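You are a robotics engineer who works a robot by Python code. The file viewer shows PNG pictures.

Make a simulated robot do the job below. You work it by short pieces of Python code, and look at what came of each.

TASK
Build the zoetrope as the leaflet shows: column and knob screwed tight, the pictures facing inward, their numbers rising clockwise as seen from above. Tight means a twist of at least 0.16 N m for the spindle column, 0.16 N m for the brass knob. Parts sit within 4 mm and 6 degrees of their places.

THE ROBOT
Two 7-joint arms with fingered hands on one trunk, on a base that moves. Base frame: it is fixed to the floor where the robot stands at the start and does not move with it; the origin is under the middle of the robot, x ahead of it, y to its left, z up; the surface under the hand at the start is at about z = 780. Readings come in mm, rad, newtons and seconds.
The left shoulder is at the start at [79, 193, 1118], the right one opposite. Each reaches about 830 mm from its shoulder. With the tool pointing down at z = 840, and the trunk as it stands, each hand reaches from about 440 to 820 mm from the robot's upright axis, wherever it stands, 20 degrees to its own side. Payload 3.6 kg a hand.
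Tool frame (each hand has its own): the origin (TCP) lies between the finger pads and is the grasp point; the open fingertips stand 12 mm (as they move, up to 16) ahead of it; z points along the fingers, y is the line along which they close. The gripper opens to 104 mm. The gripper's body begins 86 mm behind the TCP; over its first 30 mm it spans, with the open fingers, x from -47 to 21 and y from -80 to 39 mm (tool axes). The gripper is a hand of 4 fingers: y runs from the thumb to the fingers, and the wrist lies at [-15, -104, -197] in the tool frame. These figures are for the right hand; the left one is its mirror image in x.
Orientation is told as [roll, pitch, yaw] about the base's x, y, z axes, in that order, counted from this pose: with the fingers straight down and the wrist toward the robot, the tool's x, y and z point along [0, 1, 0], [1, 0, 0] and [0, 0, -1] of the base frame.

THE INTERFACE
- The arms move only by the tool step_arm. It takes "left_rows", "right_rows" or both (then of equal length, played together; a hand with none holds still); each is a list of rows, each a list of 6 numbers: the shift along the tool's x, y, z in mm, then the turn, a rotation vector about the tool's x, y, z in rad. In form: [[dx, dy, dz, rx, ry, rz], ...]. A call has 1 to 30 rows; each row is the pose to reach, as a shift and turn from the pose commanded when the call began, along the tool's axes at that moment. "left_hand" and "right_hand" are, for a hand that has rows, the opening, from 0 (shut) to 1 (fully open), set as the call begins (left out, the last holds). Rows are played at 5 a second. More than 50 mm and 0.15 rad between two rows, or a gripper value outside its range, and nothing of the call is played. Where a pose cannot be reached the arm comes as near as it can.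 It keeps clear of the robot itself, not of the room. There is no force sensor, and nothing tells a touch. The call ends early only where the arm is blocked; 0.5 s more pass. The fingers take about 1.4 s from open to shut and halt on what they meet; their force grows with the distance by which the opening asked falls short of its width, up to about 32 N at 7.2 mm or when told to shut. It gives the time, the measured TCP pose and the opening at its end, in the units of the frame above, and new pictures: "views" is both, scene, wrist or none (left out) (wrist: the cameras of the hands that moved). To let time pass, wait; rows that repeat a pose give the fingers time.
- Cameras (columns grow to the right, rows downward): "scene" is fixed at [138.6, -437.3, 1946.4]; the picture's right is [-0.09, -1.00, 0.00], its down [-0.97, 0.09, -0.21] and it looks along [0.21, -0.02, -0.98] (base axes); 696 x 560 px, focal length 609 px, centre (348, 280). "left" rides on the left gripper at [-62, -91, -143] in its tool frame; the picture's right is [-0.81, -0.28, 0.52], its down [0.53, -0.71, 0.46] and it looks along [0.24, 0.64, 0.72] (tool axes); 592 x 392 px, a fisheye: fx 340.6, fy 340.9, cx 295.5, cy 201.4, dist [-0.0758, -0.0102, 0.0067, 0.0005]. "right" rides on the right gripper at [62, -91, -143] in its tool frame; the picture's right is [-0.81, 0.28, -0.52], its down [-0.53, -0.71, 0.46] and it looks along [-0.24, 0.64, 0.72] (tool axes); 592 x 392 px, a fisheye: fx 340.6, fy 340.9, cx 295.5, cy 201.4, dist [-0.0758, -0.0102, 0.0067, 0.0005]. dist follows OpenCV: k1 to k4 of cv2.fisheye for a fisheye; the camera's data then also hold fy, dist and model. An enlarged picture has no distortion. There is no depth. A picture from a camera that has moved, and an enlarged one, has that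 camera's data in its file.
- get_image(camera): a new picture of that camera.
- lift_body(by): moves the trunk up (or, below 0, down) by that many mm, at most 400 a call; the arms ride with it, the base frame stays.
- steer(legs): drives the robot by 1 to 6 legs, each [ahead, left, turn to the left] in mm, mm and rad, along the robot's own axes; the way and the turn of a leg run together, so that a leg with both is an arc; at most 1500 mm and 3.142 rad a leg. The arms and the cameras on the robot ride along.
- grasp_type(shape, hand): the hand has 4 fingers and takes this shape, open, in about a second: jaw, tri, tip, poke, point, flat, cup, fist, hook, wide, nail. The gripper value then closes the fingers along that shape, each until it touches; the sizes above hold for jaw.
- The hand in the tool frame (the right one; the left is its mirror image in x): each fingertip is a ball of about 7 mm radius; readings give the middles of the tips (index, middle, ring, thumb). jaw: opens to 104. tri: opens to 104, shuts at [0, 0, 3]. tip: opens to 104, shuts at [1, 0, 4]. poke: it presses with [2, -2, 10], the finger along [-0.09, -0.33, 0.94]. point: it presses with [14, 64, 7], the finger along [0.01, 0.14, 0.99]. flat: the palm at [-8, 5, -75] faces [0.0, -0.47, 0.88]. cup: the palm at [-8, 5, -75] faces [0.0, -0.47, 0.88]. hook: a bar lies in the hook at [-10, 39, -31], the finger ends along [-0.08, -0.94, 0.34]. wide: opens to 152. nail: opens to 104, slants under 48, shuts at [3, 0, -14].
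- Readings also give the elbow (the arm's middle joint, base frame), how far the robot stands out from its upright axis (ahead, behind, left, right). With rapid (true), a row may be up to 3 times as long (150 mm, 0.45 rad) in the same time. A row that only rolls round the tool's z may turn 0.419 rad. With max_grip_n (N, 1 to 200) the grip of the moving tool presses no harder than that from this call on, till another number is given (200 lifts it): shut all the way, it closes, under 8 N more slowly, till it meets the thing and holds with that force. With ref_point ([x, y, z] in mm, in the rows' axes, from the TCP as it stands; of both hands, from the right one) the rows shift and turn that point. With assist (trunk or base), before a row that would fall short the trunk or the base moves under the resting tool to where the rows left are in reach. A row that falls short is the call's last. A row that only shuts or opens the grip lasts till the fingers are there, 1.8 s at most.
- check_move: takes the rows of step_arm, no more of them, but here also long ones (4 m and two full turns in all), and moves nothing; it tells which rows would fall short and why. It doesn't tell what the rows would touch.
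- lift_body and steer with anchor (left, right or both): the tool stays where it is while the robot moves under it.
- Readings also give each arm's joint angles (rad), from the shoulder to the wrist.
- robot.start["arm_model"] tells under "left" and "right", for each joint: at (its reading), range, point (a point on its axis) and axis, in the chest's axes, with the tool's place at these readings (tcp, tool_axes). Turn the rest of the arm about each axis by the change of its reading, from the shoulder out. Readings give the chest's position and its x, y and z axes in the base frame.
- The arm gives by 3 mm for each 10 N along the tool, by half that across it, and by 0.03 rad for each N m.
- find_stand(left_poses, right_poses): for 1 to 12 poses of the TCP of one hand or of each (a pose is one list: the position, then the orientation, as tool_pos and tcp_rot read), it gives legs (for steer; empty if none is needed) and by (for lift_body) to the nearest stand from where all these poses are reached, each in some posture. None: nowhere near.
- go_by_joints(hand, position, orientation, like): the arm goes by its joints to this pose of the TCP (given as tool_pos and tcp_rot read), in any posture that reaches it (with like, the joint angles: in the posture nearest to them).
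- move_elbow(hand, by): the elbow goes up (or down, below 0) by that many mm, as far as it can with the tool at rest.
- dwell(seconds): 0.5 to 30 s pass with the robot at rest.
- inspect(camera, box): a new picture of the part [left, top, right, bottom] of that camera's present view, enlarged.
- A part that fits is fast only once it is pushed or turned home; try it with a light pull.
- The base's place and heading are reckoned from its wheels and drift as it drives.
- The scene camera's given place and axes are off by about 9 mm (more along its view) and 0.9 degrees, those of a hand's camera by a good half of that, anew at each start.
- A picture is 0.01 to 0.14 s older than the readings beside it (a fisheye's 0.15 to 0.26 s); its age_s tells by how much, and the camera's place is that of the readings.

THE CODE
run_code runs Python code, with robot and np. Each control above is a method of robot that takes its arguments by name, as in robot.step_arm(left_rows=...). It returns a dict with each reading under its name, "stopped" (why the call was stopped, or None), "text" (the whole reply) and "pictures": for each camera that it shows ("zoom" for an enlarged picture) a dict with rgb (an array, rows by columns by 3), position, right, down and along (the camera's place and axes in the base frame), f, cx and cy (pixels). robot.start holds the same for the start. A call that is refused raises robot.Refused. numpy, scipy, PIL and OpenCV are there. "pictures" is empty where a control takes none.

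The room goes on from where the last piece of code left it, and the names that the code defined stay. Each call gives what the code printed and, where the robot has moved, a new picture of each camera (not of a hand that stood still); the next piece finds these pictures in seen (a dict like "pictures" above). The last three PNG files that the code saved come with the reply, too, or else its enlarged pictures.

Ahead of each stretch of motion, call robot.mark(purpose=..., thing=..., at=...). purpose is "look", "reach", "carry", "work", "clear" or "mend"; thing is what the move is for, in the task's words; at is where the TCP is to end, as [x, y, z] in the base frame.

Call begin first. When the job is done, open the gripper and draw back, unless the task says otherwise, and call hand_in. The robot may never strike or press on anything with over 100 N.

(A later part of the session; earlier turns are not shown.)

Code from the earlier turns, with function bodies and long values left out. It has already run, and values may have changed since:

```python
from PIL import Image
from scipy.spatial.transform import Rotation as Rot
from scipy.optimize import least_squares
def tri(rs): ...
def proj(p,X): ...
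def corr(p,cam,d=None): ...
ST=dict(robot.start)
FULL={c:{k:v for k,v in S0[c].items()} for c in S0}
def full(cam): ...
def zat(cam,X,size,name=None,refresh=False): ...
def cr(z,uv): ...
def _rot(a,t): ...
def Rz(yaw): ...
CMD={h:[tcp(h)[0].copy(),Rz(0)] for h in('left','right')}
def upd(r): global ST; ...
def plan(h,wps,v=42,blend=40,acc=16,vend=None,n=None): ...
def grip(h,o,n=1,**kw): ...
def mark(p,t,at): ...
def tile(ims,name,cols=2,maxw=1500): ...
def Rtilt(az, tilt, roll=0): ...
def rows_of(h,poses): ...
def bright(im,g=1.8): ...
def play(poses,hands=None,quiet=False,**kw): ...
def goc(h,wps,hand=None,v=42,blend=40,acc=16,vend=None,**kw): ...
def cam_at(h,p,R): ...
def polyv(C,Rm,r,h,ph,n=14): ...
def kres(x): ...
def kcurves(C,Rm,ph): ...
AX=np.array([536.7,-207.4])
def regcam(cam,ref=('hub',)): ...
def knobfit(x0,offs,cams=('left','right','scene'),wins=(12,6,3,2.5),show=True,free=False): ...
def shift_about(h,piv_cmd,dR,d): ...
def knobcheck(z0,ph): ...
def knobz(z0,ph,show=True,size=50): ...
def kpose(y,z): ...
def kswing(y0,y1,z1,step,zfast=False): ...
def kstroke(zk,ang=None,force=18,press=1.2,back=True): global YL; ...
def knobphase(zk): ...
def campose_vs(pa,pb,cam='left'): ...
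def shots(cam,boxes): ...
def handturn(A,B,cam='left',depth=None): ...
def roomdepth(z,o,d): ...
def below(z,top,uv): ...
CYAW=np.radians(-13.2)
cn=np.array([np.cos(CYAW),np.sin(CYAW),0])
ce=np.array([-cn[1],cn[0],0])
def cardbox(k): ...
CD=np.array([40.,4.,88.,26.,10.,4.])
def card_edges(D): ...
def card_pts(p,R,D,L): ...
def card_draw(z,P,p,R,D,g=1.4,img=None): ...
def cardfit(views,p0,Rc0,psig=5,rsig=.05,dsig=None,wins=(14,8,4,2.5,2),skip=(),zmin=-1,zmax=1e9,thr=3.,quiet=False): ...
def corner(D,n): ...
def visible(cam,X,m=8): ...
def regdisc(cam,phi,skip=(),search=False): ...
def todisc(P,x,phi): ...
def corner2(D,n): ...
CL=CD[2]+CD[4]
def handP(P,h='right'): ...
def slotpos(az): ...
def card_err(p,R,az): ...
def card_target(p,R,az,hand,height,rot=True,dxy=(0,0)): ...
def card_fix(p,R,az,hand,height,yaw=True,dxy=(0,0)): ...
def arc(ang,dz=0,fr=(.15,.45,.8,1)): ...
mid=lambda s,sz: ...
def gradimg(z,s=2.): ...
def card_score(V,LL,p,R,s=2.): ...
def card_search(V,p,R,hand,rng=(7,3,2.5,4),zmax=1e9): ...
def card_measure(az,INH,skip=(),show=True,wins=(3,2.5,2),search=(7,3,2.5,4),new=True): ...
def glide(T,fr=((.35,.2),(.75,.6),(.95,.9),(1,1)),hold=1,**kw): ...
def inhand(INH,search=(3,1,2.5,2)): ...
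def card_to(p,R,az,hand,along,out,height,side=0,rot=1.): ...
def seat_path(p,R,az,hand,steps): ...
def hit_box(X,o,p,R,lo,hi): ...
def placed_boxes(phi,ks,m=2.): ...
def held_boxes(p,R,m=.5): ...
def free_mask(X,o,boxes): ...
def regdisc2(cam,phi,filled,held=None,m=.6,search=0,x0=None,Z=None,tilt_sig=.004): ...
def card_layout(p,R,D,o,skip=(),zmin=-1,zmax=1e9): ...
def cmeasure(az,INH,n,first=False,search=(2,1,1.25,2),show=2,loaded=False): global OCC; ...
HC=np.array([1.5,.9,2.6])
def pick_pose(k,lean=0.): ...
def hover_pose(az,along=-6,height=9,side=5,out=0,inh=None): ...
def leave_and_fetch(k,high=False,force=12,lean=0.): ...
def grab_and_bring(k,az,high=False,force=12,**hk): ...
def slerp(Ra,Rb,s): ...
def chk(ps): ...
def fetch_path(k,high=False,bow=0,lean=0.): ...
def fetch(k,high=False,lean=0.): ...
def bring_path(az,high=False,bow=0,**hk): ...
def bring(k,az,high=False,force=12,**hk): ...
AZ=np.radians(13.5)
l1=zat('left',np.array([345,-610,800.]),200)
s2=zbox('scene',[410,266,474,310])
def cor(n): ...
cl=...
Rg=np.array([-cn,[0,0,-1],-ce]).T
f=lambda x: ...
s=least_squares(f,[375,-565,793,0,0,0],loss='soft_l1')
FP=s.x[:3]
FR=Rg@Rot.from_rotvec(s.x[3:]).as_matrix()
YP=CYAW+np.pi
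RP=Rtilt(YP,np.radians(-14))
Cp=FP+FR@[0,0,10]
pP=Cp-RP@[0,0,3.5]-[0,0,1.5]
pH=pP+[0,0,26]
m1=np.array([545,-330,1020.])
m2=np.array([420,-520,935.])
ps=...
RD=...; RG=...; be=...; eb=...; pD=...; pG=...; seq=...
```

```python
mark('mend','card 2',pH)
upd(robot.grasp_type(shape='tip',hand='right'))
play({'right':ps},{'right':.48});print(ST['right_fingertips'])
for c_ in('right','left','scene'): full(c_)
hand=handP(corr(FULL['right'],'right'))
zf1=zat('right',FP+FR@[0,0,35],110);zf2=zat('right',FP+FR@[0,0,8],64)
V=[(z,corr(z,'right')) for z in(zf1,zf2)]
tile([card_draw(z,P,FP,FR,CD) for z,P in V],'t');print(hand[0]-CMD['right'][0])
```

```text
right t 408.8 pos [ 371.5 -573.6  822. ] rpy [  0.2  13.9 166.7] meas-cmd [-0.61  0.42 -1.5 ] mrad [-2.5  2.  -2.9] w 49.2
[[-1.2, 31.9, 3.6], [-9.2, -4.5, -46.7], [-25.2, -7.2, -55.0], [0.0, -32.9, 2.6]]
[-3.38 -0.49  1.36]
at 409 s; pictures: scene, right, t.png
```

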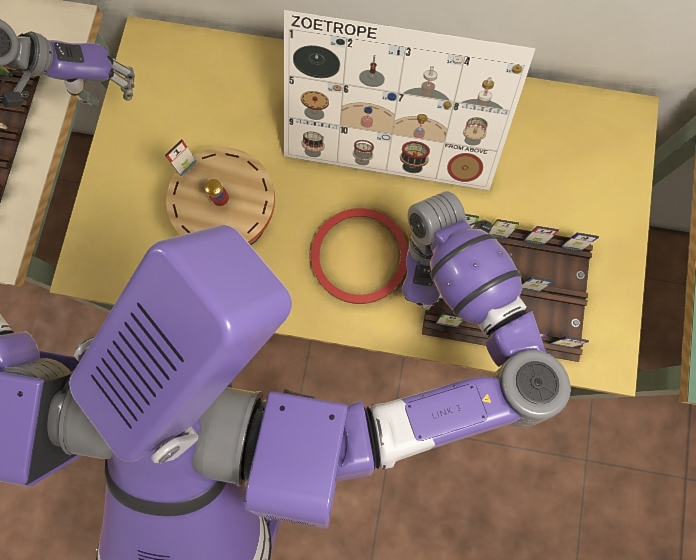

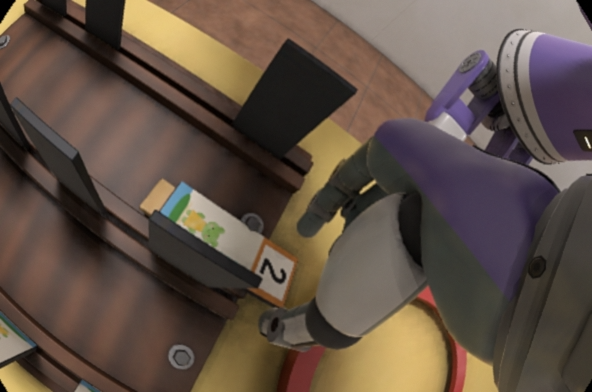

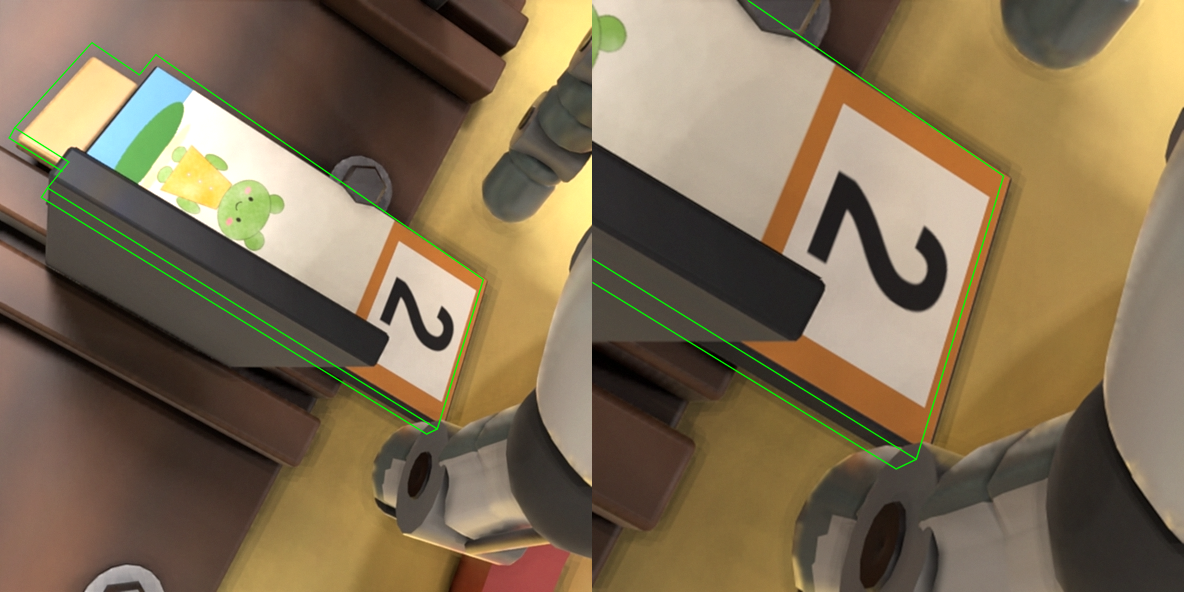

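```python
def cor(n):
    W,T,H,w,l,t=CD;return np.array({'FTL':(W/2,-T/2,0),'FTR':(-W/2,-T/2,0),'FBL':(W/2,-T/2,H),'FBR':(-W/2,-T/2,H),'BTR':(-W/2,T/2,0),'BTL':(W/2,T/2,0),'tL':(w/2,-t/2,H+l),'tR':(-w/2,-t/2,H+l)}[n],float)
cl=[(s2,{'FTR':(109,121),'FTL':(69,339),'FBR':(615,212),'FBL':(571,431)}),(zf2,{'FTL':(418,176),'FTR':(338,446)}),(zf1,{'FBL':(158,66),'tL':(94,55),'tR':(15,136)})]
f=lambda x:np.concatenate([proj(corr(z,z['cam']),x[:3]+(x[6:] if z['cam']=='scene' else 0)+Rg@Rot.from_rotvec(x[3:6]).as_matrix()@cor(n))-uv for z,cs in cl for n,uv in cs.items()]+[x[6:]/2])
s=least_squares(f,[375,-565,793,0,0,.33,0,0,0],loss='soft_l1');FP=s.x[:3];FR=Rg@Rot.from_rotvec(s.x[3:6]).as_matrix();print(FP,np.degrees(s.x[3:6]),s.x[6:],np.round(s.fun,1))
FP,FR,_=cardfit(V,FP,FR,psig=1,rsig=.01,wins=(3,2.5,2),thr=2);print(FP,np.degrees(Rot.from_matrix(Rg.T@FR).as_rotvec()),cardfit.q)
for n in('FTL','FTR','BTL','BTR','FBL','FBR'): print(n,FP+FR@cor(n))
print('pinch point in tool',hand[1].T@(FP+FR@[0,0,10]-hand[0]))
tile([card_draw(z,P,FP,FR,CD) for z,P in V],'t')
```

```text
[ 374.52 -563.08  793.32] [ 0.13  1.02 21.37] [ 0.1  -0.92  5.96] [ 1.4  0.8 -0.3 -0.2  0.   0.3 -0.7 -1.3 -0.1 -2.   0.   2.8 -1.6 -0.2 -0.1  0.2  5.  -0.4  0.1 -0.5  3. ]
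[ 375.05 -563.34  793.69] [ 0.05  1.33 21.13] (np.int64(126), 141, 300)
FTL [ 356.55 -558.53  788.45]
FTR [ 392.16 -567.8   802.67]
BTL [ 357.95 -558.88  784.72]
BTR [ 393.56 -568.15  798.93]
FBL [ 334.14 -645.08  788.14]
FBR [ 369.76 -654.35  802.36]
pinch point in tool [-2.35  4.32 31.08]
at 409 s; pictures: t.png
```

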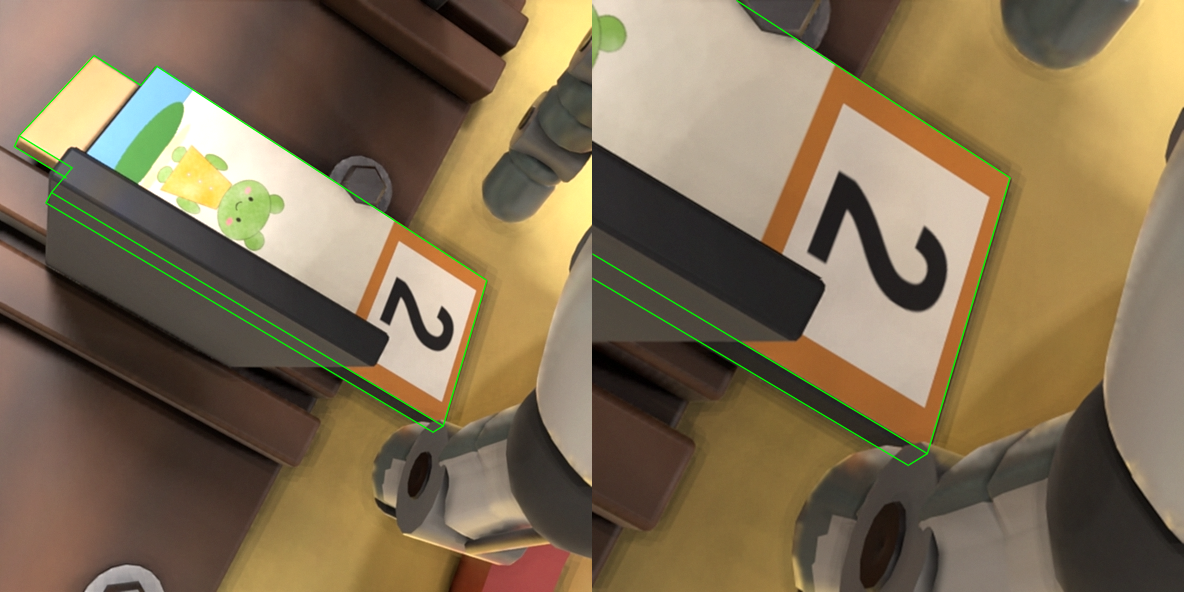

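```python
RP2=Rtilt(YP-np.radians(1.3),np.radians(-16));Cp=FP+FR@[0,0,10.5];Cp[2]=795.4
p_,R_=CMD['right'];dR=RP2@R_.T;tgt=p_+(Cp-dR@hand[1]@[-.5,-.4,3.2]-hand[0]);print(tgt)
mark('mend','card 2',tgt)
play({'right':[(p_+(tgt-p_)*[s,s,sz],slerp(R_,RP2,s)) for s,sz in((.5,.15),(1,.45),(1,.75),(1,.93),(1,1),(1,1))]},{'right':.46});print(ST['right_fingertips'])
full('right');hand=handP(corr(FULL['right'],'right'));zf2=zat('right',FP+FR@[0,0,12],75);zf1=zat('right',FP+FR@[0,0,40],110);V=[(z,corr(z,'right')) for z in(zf1,zf2)]
p,R=card_search(V,FP,FR,hand,(1,1,2.5,2));p,R,_=cardfit(V,p,R,psig=1.5,rsig=.01,wins=(3,2.5,2),thr=2)
print('pinch point in tool',hand[1].T@(p+R@[0,0,10.5]-hand[0]),'edges',hand[1].T@(p+R@[19.7,0,10.5]-hand[0]),hand[1].T@(p+R@[-19.7,0,10.5]-hand[0]),cardfit.q)
tile([card_draw(z,P,p,R,CD) for z,P in V],'t')
```

```text
[ 374.45 -573.19  797.  ]
right t 410.5 pos [ 372.6 -574.   799.6] rpy [  0.2  15.7 165.3] meas-cmd [-1.85 -0.81  2.6 ] mrad [-2.4  6.1 -4.6] w 47.7
[[0.4, 30.1, 3.6], [-9.2, -4.5, -46.7], [-25.2, -7.2, -55.0], [0.3, -32.1, 3.7]]
pinch point in tool [-1.72  1.01  7.62] edges [-1.95 20.63  9.37] [ -1.48 -18.61   5.87] (np.int64(121), 140, 300)
at 411 s; pictures: scene, right, t.png
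```

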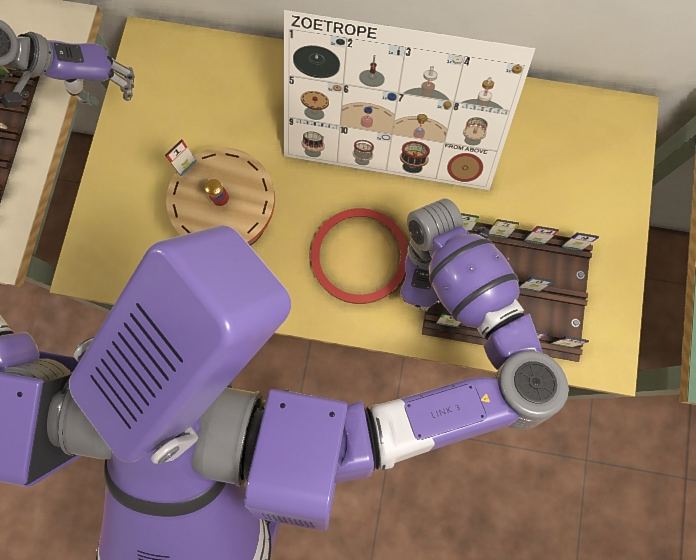

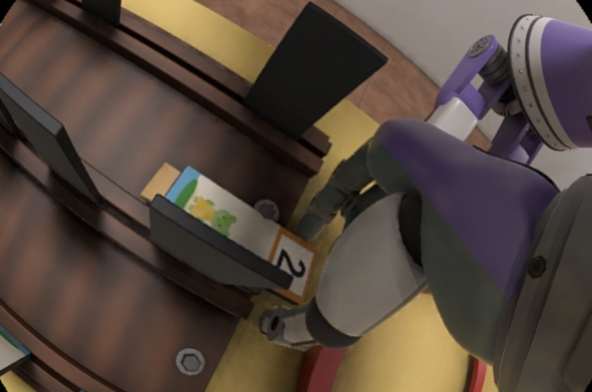

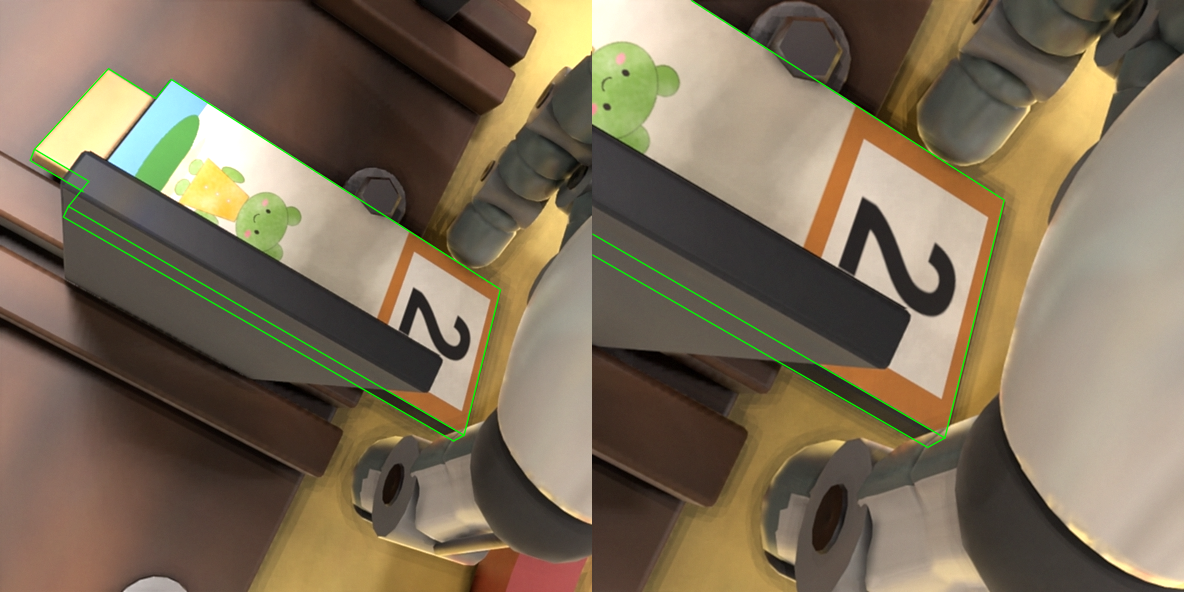

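```python
p_,R_=CMD['right'];R3=Rtilt(YP-np.radians(1.3),np.radians(-14))
tgt=p_+R_@[-1.3,1.2,0];tgt[2]=p_[2]-1.6
mark('mend','card 2',tgt)
play({'right':[((p_+tgt)/2,slerp(R_,R3,.6)),(tgt,R3)]},quiet=True)
grip('right',0,n=6,max_grip_n=6);print(ST['right_fingertips'])
def lookflat(p,R,search=(2,1,2.5,2)):
    full('right');hand=handP(corr(FULL['right'],'right'));zf2=zat('right',p+R@[0,0,12],75);zf1=zat('right',p+R@[0,0,45],115);V=[(z,corr(z,'right')) for z in(zf1,zf2)]
    p,R=card_search(V,p,R,hand,search);p,R,_=cardfit(V,p,R,psig=1.5,rsig=.03,wins=(4,3,2.5,2),thr=2)
    print('edges in tool',hand[1].T@(p+R@[19.7,0,10.5]-hand[0]),hand[1].T@(p+R@[-19.7,0,10.5]-hand[0]),'tab',hand[1].T@(p+R@[0,0,CL]-hand[0]),'world',p,p+R@[0,0,CL],cardfit.q)
    lookflat.ims=[card_draw(z,P,p,R,CD) for z,P in V];return p,R,hand
p,R,hand=lookflat(p,R);im0=lookflat.ims
play({'right':[(tgt+[0,0,d],R3) for d in(2,5,8,11,11,11)]});print(ST['right_fingertips'])
p,R,hand=lookflat(p+[0,0,8],R);tile(im0+lookflat.ims,'t')
```

```text
right t 413.4 pos [ 372.4 -571.4  797.2] rpy [ -0.1  14.  165.4] meas-cmd [-1.26  0.24  1.8 ] mrad [ 2.  -0.2 -2. ] w 37.4
[[1.3, 24.2, 2.9], [-9.0, -3.8, -55.5], [-25.7, -6.4, -62.8], [0.1, -24.7, 3.4]]
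edges in tool [ 3.72 20.32  9.53] [  2.25 -18.64   3.86] tab [92.78 -2.1   3.57] world [ 372.77 -564.67  793.95] [ 350.77 -662.56  797.7 ] (np.int64(59), 63, 300)
right t 415.1 pos [ 373.6 -572.4  806.8] rpy [ -0.1  14.  165.4] meas-cmd [-0.06 -0.76  0.4 ] mrad [ 1.7 -1.1 -2. ] w 20.9
[[0.7, 12.0, 2.0], [-9.8, -1.2, -58.1], [-25.0, -4.0, -65.0], [0.4, -11.8, 1.1]]
edges in tool [ 4.56 22.99 16.19] [  2.17 -15.6    8.59] tab [93.05 -1.04  8.31] world [ 372.65 -566.04  797.81] [ 352.26 -664.2   803.15] (np.int64(36), 43, 300)
at 415 s; pictures: scene, right, t.png
```

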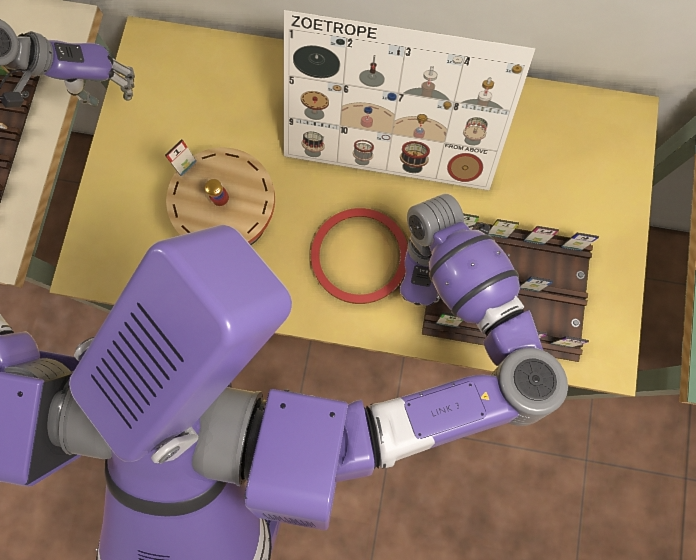

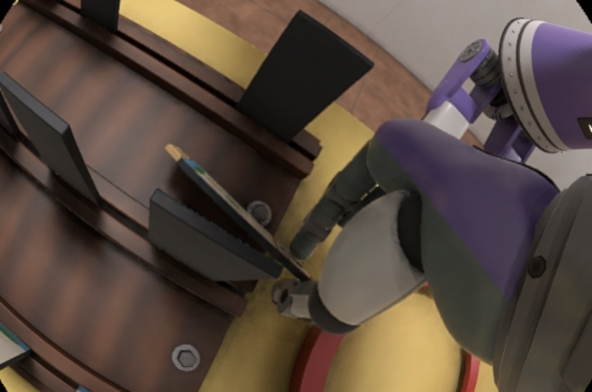

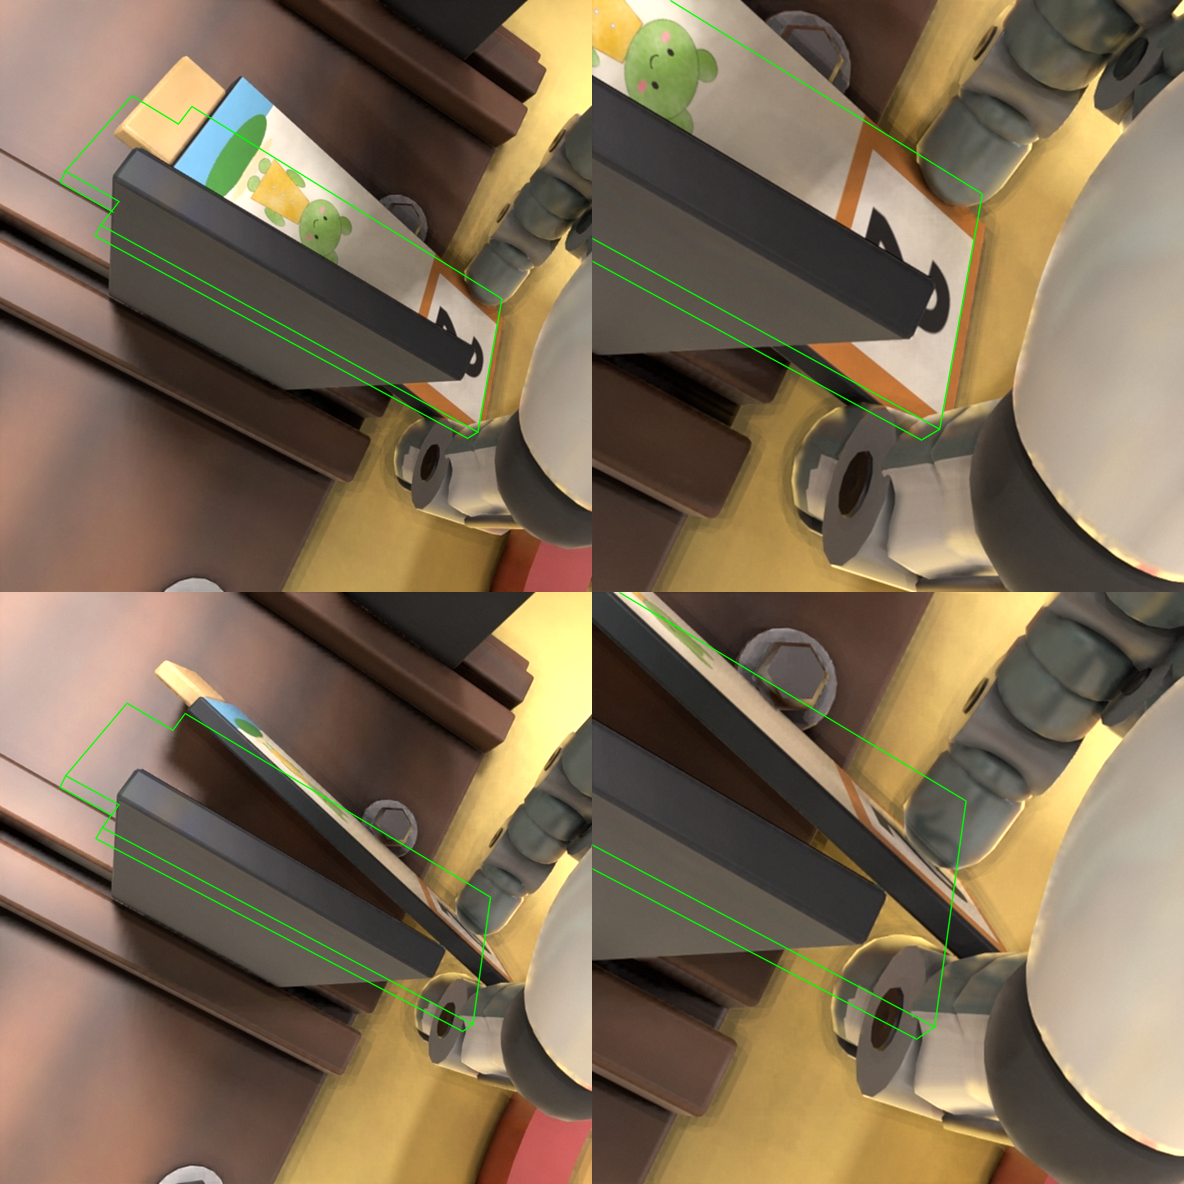

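```python
grip('right',0,n=5,max_grip_n=9);print(ST['right_fingertips'])
for c_ in('right','left','scene'): full(c_)
hand=handP(corr(FULL['right'],'right'));X=hand[0]+hand[1]@[0,0,8]
zf1=zat('right',X+hand[1]@[40,0,0],125);zf2=zat('right',X,70);l1=zat('left',np.array([365,-590,800.]),170);s2=zat('scene',X,170)
tile([bright(zf1['rgb'],1.5),bright(zf2['rgb'],1.5),bright(l1['rgb'],1.6),s2['rgb']],'t')
```

```text
right t 416.6 pos [ 373.6 -572.3  806.7] rpy [ -0.1  14.  165.4] meas-cmd [-0.06 -0.66  0.3 ] mrad [ 1.7 -1.1 -2. ] w 0.0
[[1.7, 3.2, 4.1], [-8.7, -3.8, -50.8], [-24.8, -7.5, -59.5], [0.3, -10.0, 3.3]]
at 417 s; pictures: scene, right, t.png
```

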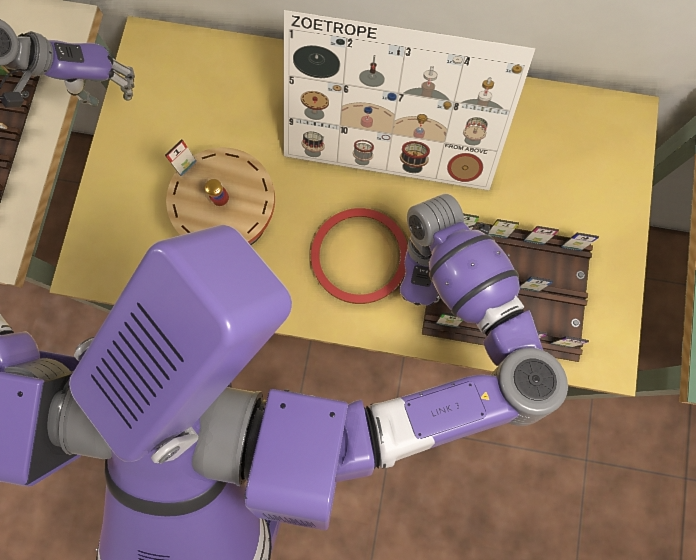

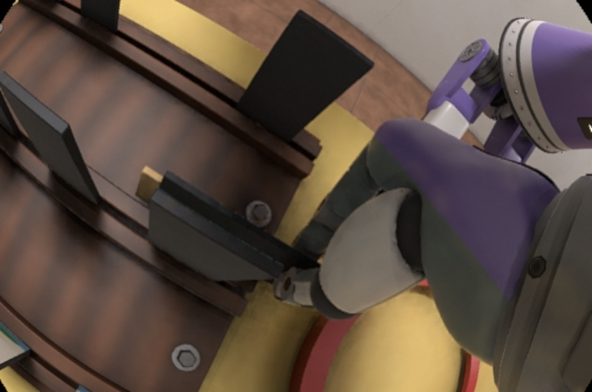

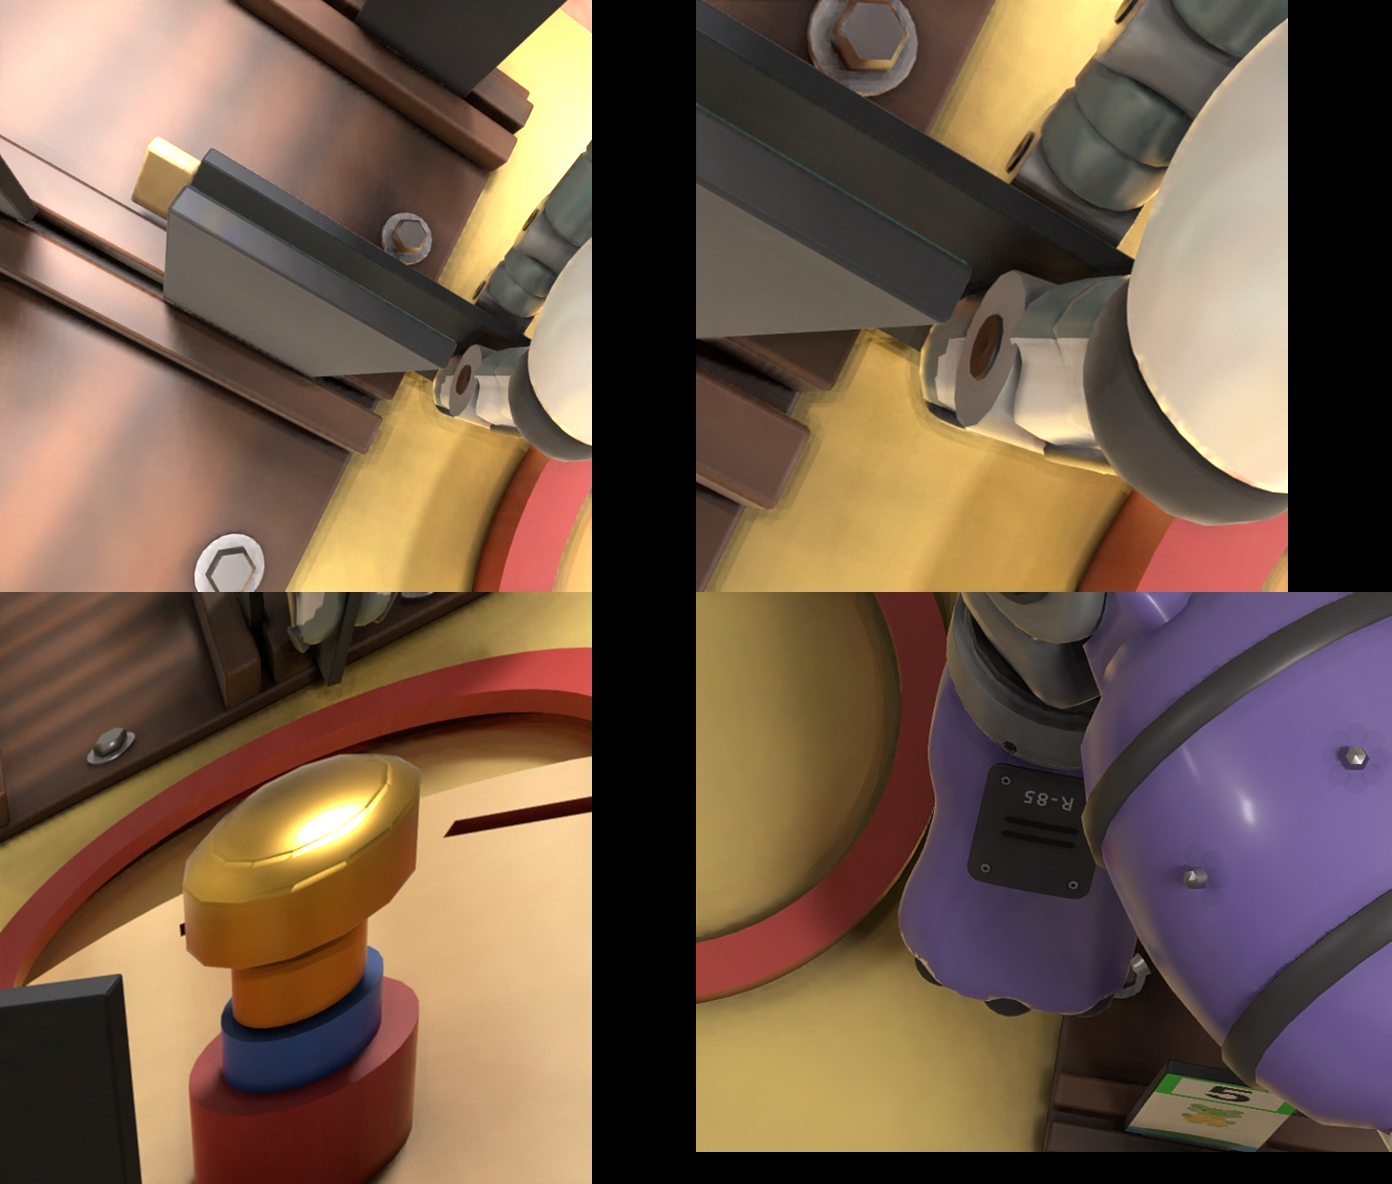

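```python
p_,R_=CMD['right'];R4=Rtilt(YP-np.radians(1.3),np.radians(-5))
w1=p_+[0,0,22]-cn*7;w2=w1+ce*70+[0,0,45]-cn*5
mark('mend','card 2',w2)
goc('right',[(w1,R_),(w2,R4)],v=16,acc=5,blend=10,vend=4);print(ST['right_fingertips'])
for c_ in('right','left','scene'): full(c_)
hand=handP(corr(FULL['right'],'right'));X=hand[0]+hand[1]@[0,0,8]
zf1=zat('right',X+hand[1]@[40,0,0],135);zf2=zat('right',X,70);l1=zat('left',X+[0,60,-30],200);s2=zat('scene',X,170)
tile([bright(zf1['rgb'],1.5),bright(zf2['rgb'],1.5),bright(l1['rgb'],1.6),s2['rgb']],'t')
```

```text
right t 419.1 pos [ 379.2 -501.4  873. ] rpy [  0.3   4.8 165.4] meas-cmd [ 1.24 -0.65 -0.4 ] mrad [-5.   4.7 -2. ] w 0.0
[[1.7, 3.2, 4.1], [-8.7, -2.9, -59.7], [-25.4, -4.1, -66.6], [0.7, -11.8, 2.9]]
at 419 s; pictures: scene, right, t.png
```

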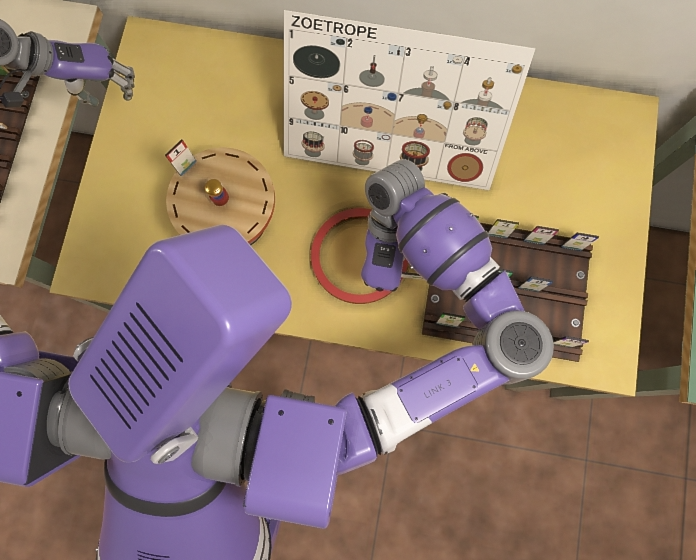

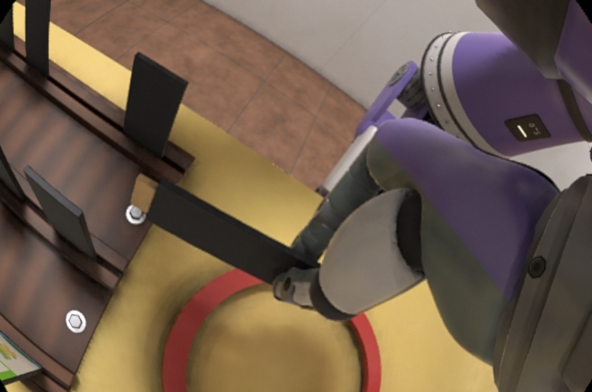

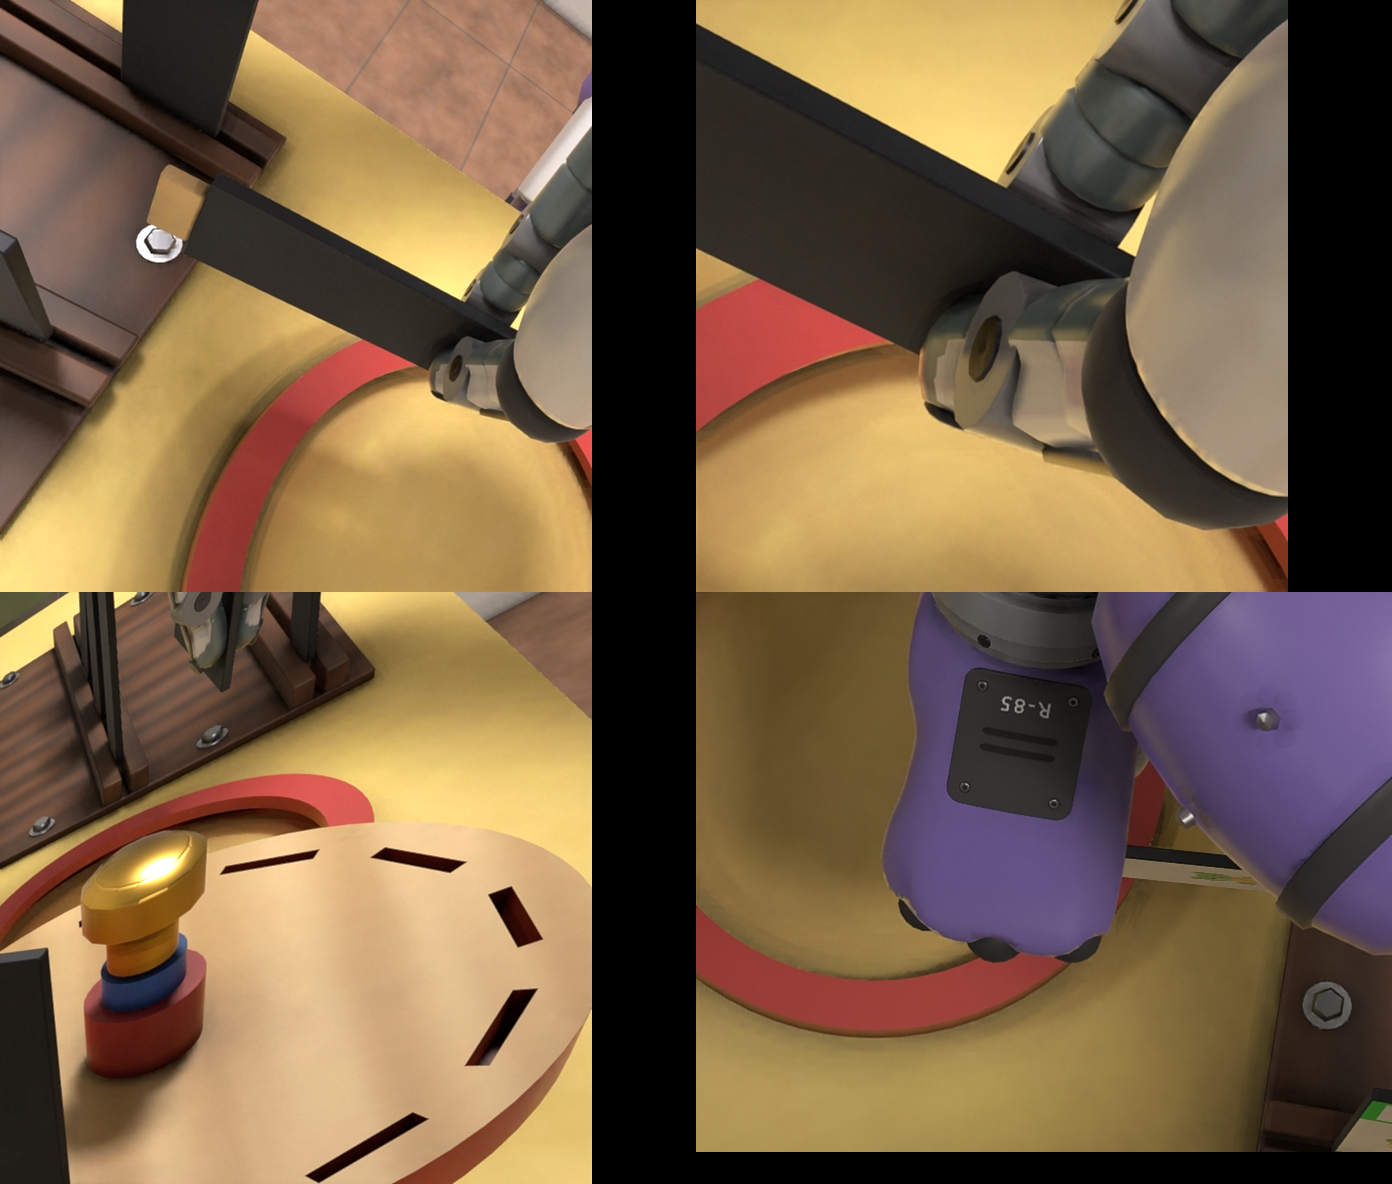

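```python
def cor2(n):
    W,T,H,w,l,t=CD;y=T/2*(1 if n[0]=='B' else -1);sx=1 if n[2]=='L' else -1
    return np.array({'T':(sx*W/2,y,0),'B':(sx*W/2,y,H),'t':(sx*w/2,y,H+l)}[n[1]],float)
Rin=np.array([[0,0,1],[0,-1,0],[1,0,0.]])
cl=[(zf1,{'BBR':(212,186),'FBR':(219,174),'BBL':(185,250),'BtR':(160,175),'BtL':(146,220)}),(l1,{'BTL':(222,98),'FTL':(231,93)})]
def gp(x): return hand[0]+hand[1]@x[:3],hand[1]@Rot.from_rotvec(x[3:6]).as_matrix()@Rin
f=lambda x:np.concatenate([(proj(corr(z,z['cam']),gp(x)[0]+gp(x)[1]@cor2(n))-uv)*(1 if z is zf1 else .4) for z,cs in cl for n,uv in cs.items()]+[[(x[1]+4.2)/1]])
s=least_squares(f,[-10,-4,5,0,0,0],loss='soft_l1');print(s.x[:3],np.degrees(s.x[3:]),np.round(s.fun,1))
V=[(z,corr(z,'right')) for z in(zf1,zf2)];p,R,_=cardfit(V,*gp(s.x),psig=1.5,rsig=.03,wins=(5,3,2.5,2),thr=2)
IN2=(hand[1].T@(p-hand[0]),hand[1].T@R);print(IN2[0],np.degrees(Rot.from_matrix(IN2[1]@Rin.T).as_rotvec()),cardfit.q,'pinch on card',IN2[1].T@([1,-4,3.5]-IN2[0]))
tile([card_draw(z,P,p,R,CD) for z,P in V],'t')
def lay_pose(bdeg,inc,lift=0):
    be=np.radians(bdeg);eb=np.array([np.cos(be),np.sin(be),0]);L=-eb;yc=np.array([0,0,-1.]);xc=np.cross(yc,L)
    Rc=np.array([xc,yc,L]).T@_rot((0,0,1),np.radians(inc))
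    low=np.r_[AX,898.8+lift]+eb*131+xc*19.7;top=low-Rc@[19.7,2,0]
    Rh=Rc@IN2[1].T;return top-Rh@IN2[0]-HC,Rh
for inc in(25,-25): q,Rq=lay_pose(265,inc);print(inc,q,Rq[:,2],'wrist',q+Rq@[-15,-104,-197])
```

```text
[-8.24 -4.01  5.85] [-2.76  1.19 -4.  ] [-1.   0.2  0.6 -0.4 -2.3 -0.4  0.4  0.3  1.   0.3 -0.3 -0.2 -0.  -0.2  0.2]
[-8.2  -4.01  4.19] [-0.97  0.27 -4.29] (np.int64(139), 146, 300) pinch on card [-0.64 -0.71  9.17]
25 [ 525.44 -331.03  912.31] [ 0.9  -0.08 -0.44] wrist [ 302.69 -317.92  904.36]
-25 [ 519.81 -330.53  892.21] [ 0.91 -0.08  0.41] wrist [ 382.5  -324.9   716.24]
at 419 s; pictures: t.png
```

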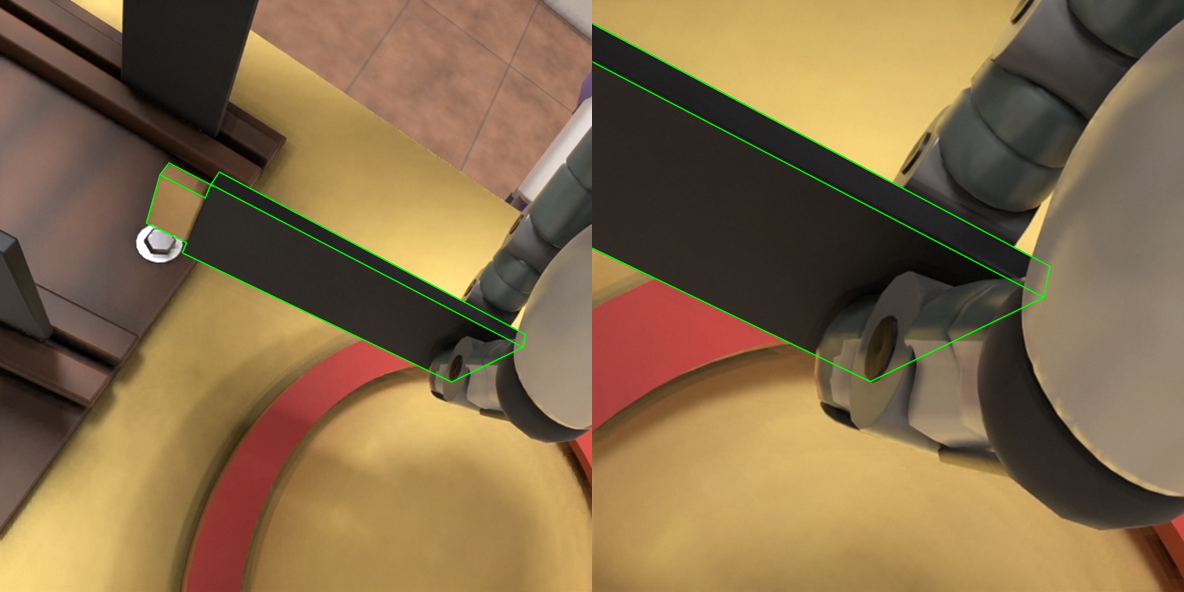

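```python
import inspect as _i
import time
s=full('scene');l=full('left');r=full('right')
Image.fromarray(s['rgb']).save('a.png');Image.fromarray(l['rgb']).save('b.png');Image.fromarray(r['rgb']).save('c.png')
```

```text
at 419 s; pictures: a.png, b.png, c.png
```

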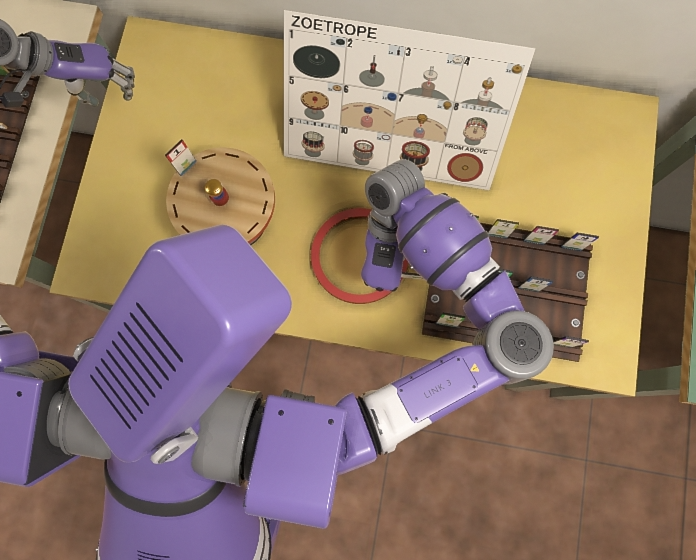

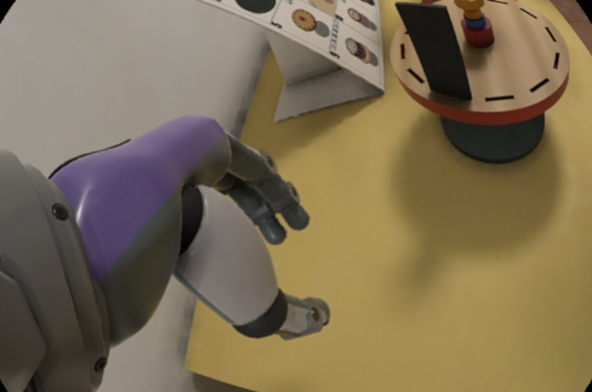

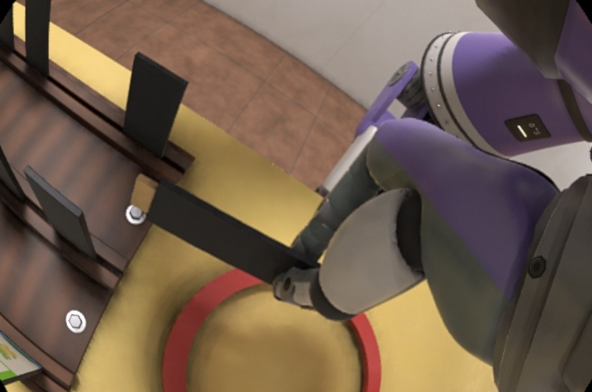

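```python
p0,Rn0=CMD['right']
print(ST['right_joint angles'],ST['right_fingertips'])
for b in(250,265,275):
  for inc in (15,25,35):
    pl,Rl=lay_pose(b,inc,0)
    print(b,inc,pl,'wrist',pl+Rl@[-15,-104,-197],'z',Rl[:,2],'y',Rl[:,1],'x',Rl[:,0])
pl,Rl=lay_pose(265,25,0)
print(np.degrees(np.arctan2(Rl[1,2],Rl[0,2])))
print([ (j['range'],j['at']) for j in robot.start['arm_model']['right']['joints']] if 'joints' in robot.start['arm_model']['right'] else robot.start['arm_model']['right'])
```

```text
[1.977, 1.042, -1.475, 1.899, 1.93, -1.913, -2.19] [[1.7, 3.2, 4.1], [-8.7, -2.9, -59.7], [-25.4, -4.1, -66.6], [0.7, -11.8, 2.9]]
250 15 [ 491.65 -323.46  908.81] wrist [ 284.36 -254.78  862.26] z [ 0.9  -0.33 -0.28] y [ 0.23 -0.16  0.96] x [0.36 0.93 0.07]
250 25 [ 494.01 -324.32  912.31] wrist [ 282.24 -254.01  904.36] z [ 0.84 -0.31 -0.44] y [ 0.38 -0.22  0.9 ] x [0.38 0.92 0.07]
250 35 [ 496.9  -325.37  915.31] wrist [ 287.03 -255.75  946.22] z [ 0.76 -0.28 -0.59] y [ 0.52 -0.27  0.81] x [0.39 0.92 0.06]
265 15 [ 522.94 -330.81  908.81] wrist [ 304.94 -318.11  862.26] z [ 0.96 -0.09 -0.28] y [ 0.27 -0.1   0.96] x [0.11 0.99 0.07]
265 25 [ 525.44 -331.03  912.31] wrist [ 302.69 -317.92  904.36] z [ 0.9  -0.08 -0.44] y [ 0.43 -0.11  0.9 ] x [0.12 0.99 0.07]
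265 35 [ 528.51 -331.29  915.31] wrist [ 307.76 -318.36  946.22] z [ 0.81 -0.07 -0.59] y [ 0.58 -0.13  0.81] x [0.13 0.99 0.06]
275 15 [ 544.39 -331.08  908.81] wrist [ 327.51 -356.43  862.26] z [ 0.96  0.08 -0.28] y [ 0.28 -0.05  0.96] x [-0.06  1.    0.07]
275 25 [ 546.9  -330.86  912.31] wrist [ 325.26 -356.63  904.36] z [ 0.9   0.07 -0.44] y [ 0.44 -0.04  0.9 ] x [-0.05  1.    0.07]
275 35 [ 549.97 -330.59  915.31] wrist [ 330.33 -356.18  946.22] z [ 0.81  0.07 -0.59] y [ 0.59 -0.02  0.81] x [-0.04  1.    0.06]
-5.263005169455165
{'at': [0.49009, 1.36467, 0.8978, 2.08881, 1.52175, -1.80327, 0.36303], 'range': [[-1.15192, 2.96706], [-0.40143, 2.56563], [-2.56563, 2.56563], [0.03491, 2.51327], [-2.86234, 2.86234], [-2.00713, 2.00713], [-3.00197, 3.00197]], 'point': [[20.0, -124.6, 0.0], [20.0, -192.6, 0.0], [29.0, -284.2, -16.9], [55.6, -502.7, -28.1], [71.6, -497.9, 67.1], [94.5, -430.2, 249.4], [145.7, -430.2, 229.4]], 'axis': [[0.0, -1.0, 0.0], [-0.8823, 0.0, -0.4707], [0.0964, -0.9788, -0.1806], [-0.9771, -0.1276, 0.1703], [0.1171, 0.3456, 0.931], [0.1296, -0.9348, 0.3307], [0.9312, 0.0001, -0.3645]], 'slides': [False, False, False, False, False, False, False], 'tcp': [286.9, -415.2, 136.2], 'tool_axes': [[-0.0001, 1.0, 0.0], [0.8515, 0.0001, 0.5243], [0.5243, 0.0, -0.8515]]}
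at 419 s; pictures: none, as the robot has not moved
```

```python
pl,Rl=lay_pose(265,25,10)
r_=np.radians
wps=[(np.array([383,-497,925.]),Rtilt(r_(155),r_(-4))),(np.array([440,-455,965.]),Rtilt(r_(75),r_(10))),(np.array([505,-385,955.]),Rtilt(r_(10),r_(45))),(pl+[0,-6,10],Rl),(pl,Rl)]
ps=plan('right',wps,v=40,acc=11,blend=[25,60,50,8],vend=4);ps=ps+[ps[-1]]
print(len(ps));print(robot.check_move(right_rows=rows_of('right',ps[:30]))['text'][:600])
for p,R in ps[::2]:
    top=p+R@IN2[0];Rc=R@IN2[1];print(p,'tab',top+Rc@[0,0,CL],'wrist',p+R@[-15,-104,-197])
```

```text
30
right hand would fall short: row 23, 24, 25, 26, 27, 28 (row 23: joint 4 at its end (1 is at the shoulder); short by 9.0 mm and 0.122 rad; another posture of the arm reaches the last pose; with assist the robot looks for a place from which the rows are in reach)
right fingertips at the last pose, as now bent (base frame): [[531.0, -329.0, 923.0], [471.0, -334.0, 945.0], [462.0, -349.0, 945.0], [524.0, -330.0, 911.0]]
[ 378.7  -500.2   881.04] tab [ 364.63 -591.8   878.23] wrist [ 466.41 -509.87 1086.13]
[ 383.49 -496.64  920.73] tab [ 354.76 -584.73  917.46] wrist [ 471.31 -522.35 1124.38]
[ 393.91 -488.96  932.65] tab [ 343.45 -566.52  926.7 ] wrist [ 475.36 -545.4  1132.73]
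[ 404.55 -481.12  940.12] tab [ 335.79 -542.81  932.28] wrist [ 471.76 -565.88 1135.45]
[ 415.2  -473.28  947.59] tab [ 332.78 -514.88  939.01] wrist [ 461.28 -581.51 1137.36]
[ 425.84 -465.43  955.07] tab [ 335.39 -484.11  946.94] wrist [ 445.41 -590.66 1138.87]
[ 436.66 -457.18  961.96] tab [ 344.37 -451.85  954.81] wrist [ 425.11 -592.26 1139.36]
[ 449.05 -445.25  963.59] tab [ 361.17 -417.58  953.15] wrist [ 395.7  -585.79 1128.67]
[ 462.53 -430.74  961.53] tab [ 384.57 -382.91  946.33] wrist [ 362.08 -567.73 1106.42]
[ 476.02 -416.21  959.46] tab [ 412.63 -350.73  942.4 ] wrist [ 332.82 -537.37 1080.55]
[ 489.51 -401.69  957.38] tab [ 444.35 -322.28  941.52] wrist [ 310.92 -495.82 1052.76]
[ 502.84 -385.94  954.29] tab [ 477.99 -297.46  942.  ] wrist [ 298.37 -444.36 1022.32]
[ 515.06 -361.38  943.83] tab [ 509.14 -269.37  934.08] wrist [ 294.76 -382.48  973.36]
[ 524.37 -339.53  933.49] tab [ 532.57 -247.4   927.01] wrist [ 301.34 -330.01  929.35]
[ 525.44 -331.03  922.31] tab [ 535.21 -239.02  916.34] wrist [ 302.69 -317.92  914.36]
at 419 s; pictures: scene
```

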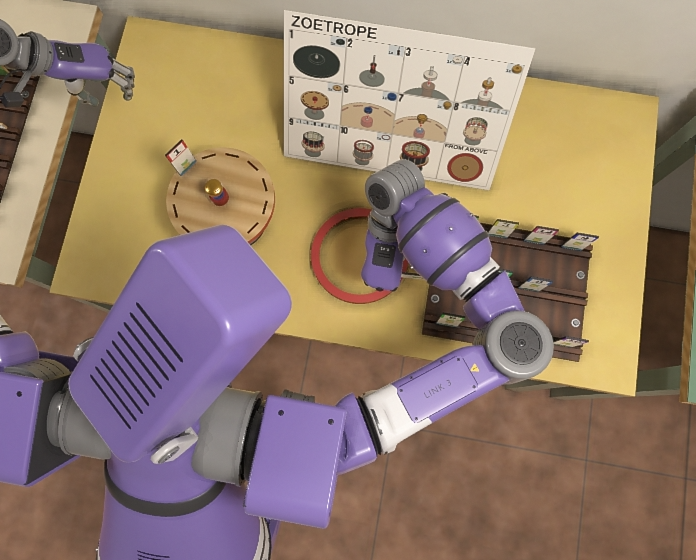

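```python
for b,inc in((275,25),(272,20),(280,25),(275,30)):
    pl,Rl=lay_pose(b,inc,10)
    wps=[(np.array([383,-497,925.]),Rtilt(r_(155),r_(-4))),(np.array([455,-455,955.]),Rtilt(r_(75),r_(10))),(np.array([535,-385,945.]),Rtilt(r_(15),r_(45))),(pl+[0,-6,8],Rl),(pl,Rl)]
    ps=plan('right',wps,v=44,acc=11,blend=[25,60,50,8],vend=4);ps=ps+[ps[-1]]
    print(b,inc,len(ps),chk(ps[:-1]+[lay_pose(b,inc,0)]))
print(ST['chest position'] if 'chest position' in ST else [k for k in ST])
```

```text
275 25 27 every row is in reach
272 20 28 every row is in reach
280 25 27 every row is in reach
275 30 27 every row is in reach
[126.3, -170.0, 1119.2]
at 419 s; pictures: scene
```

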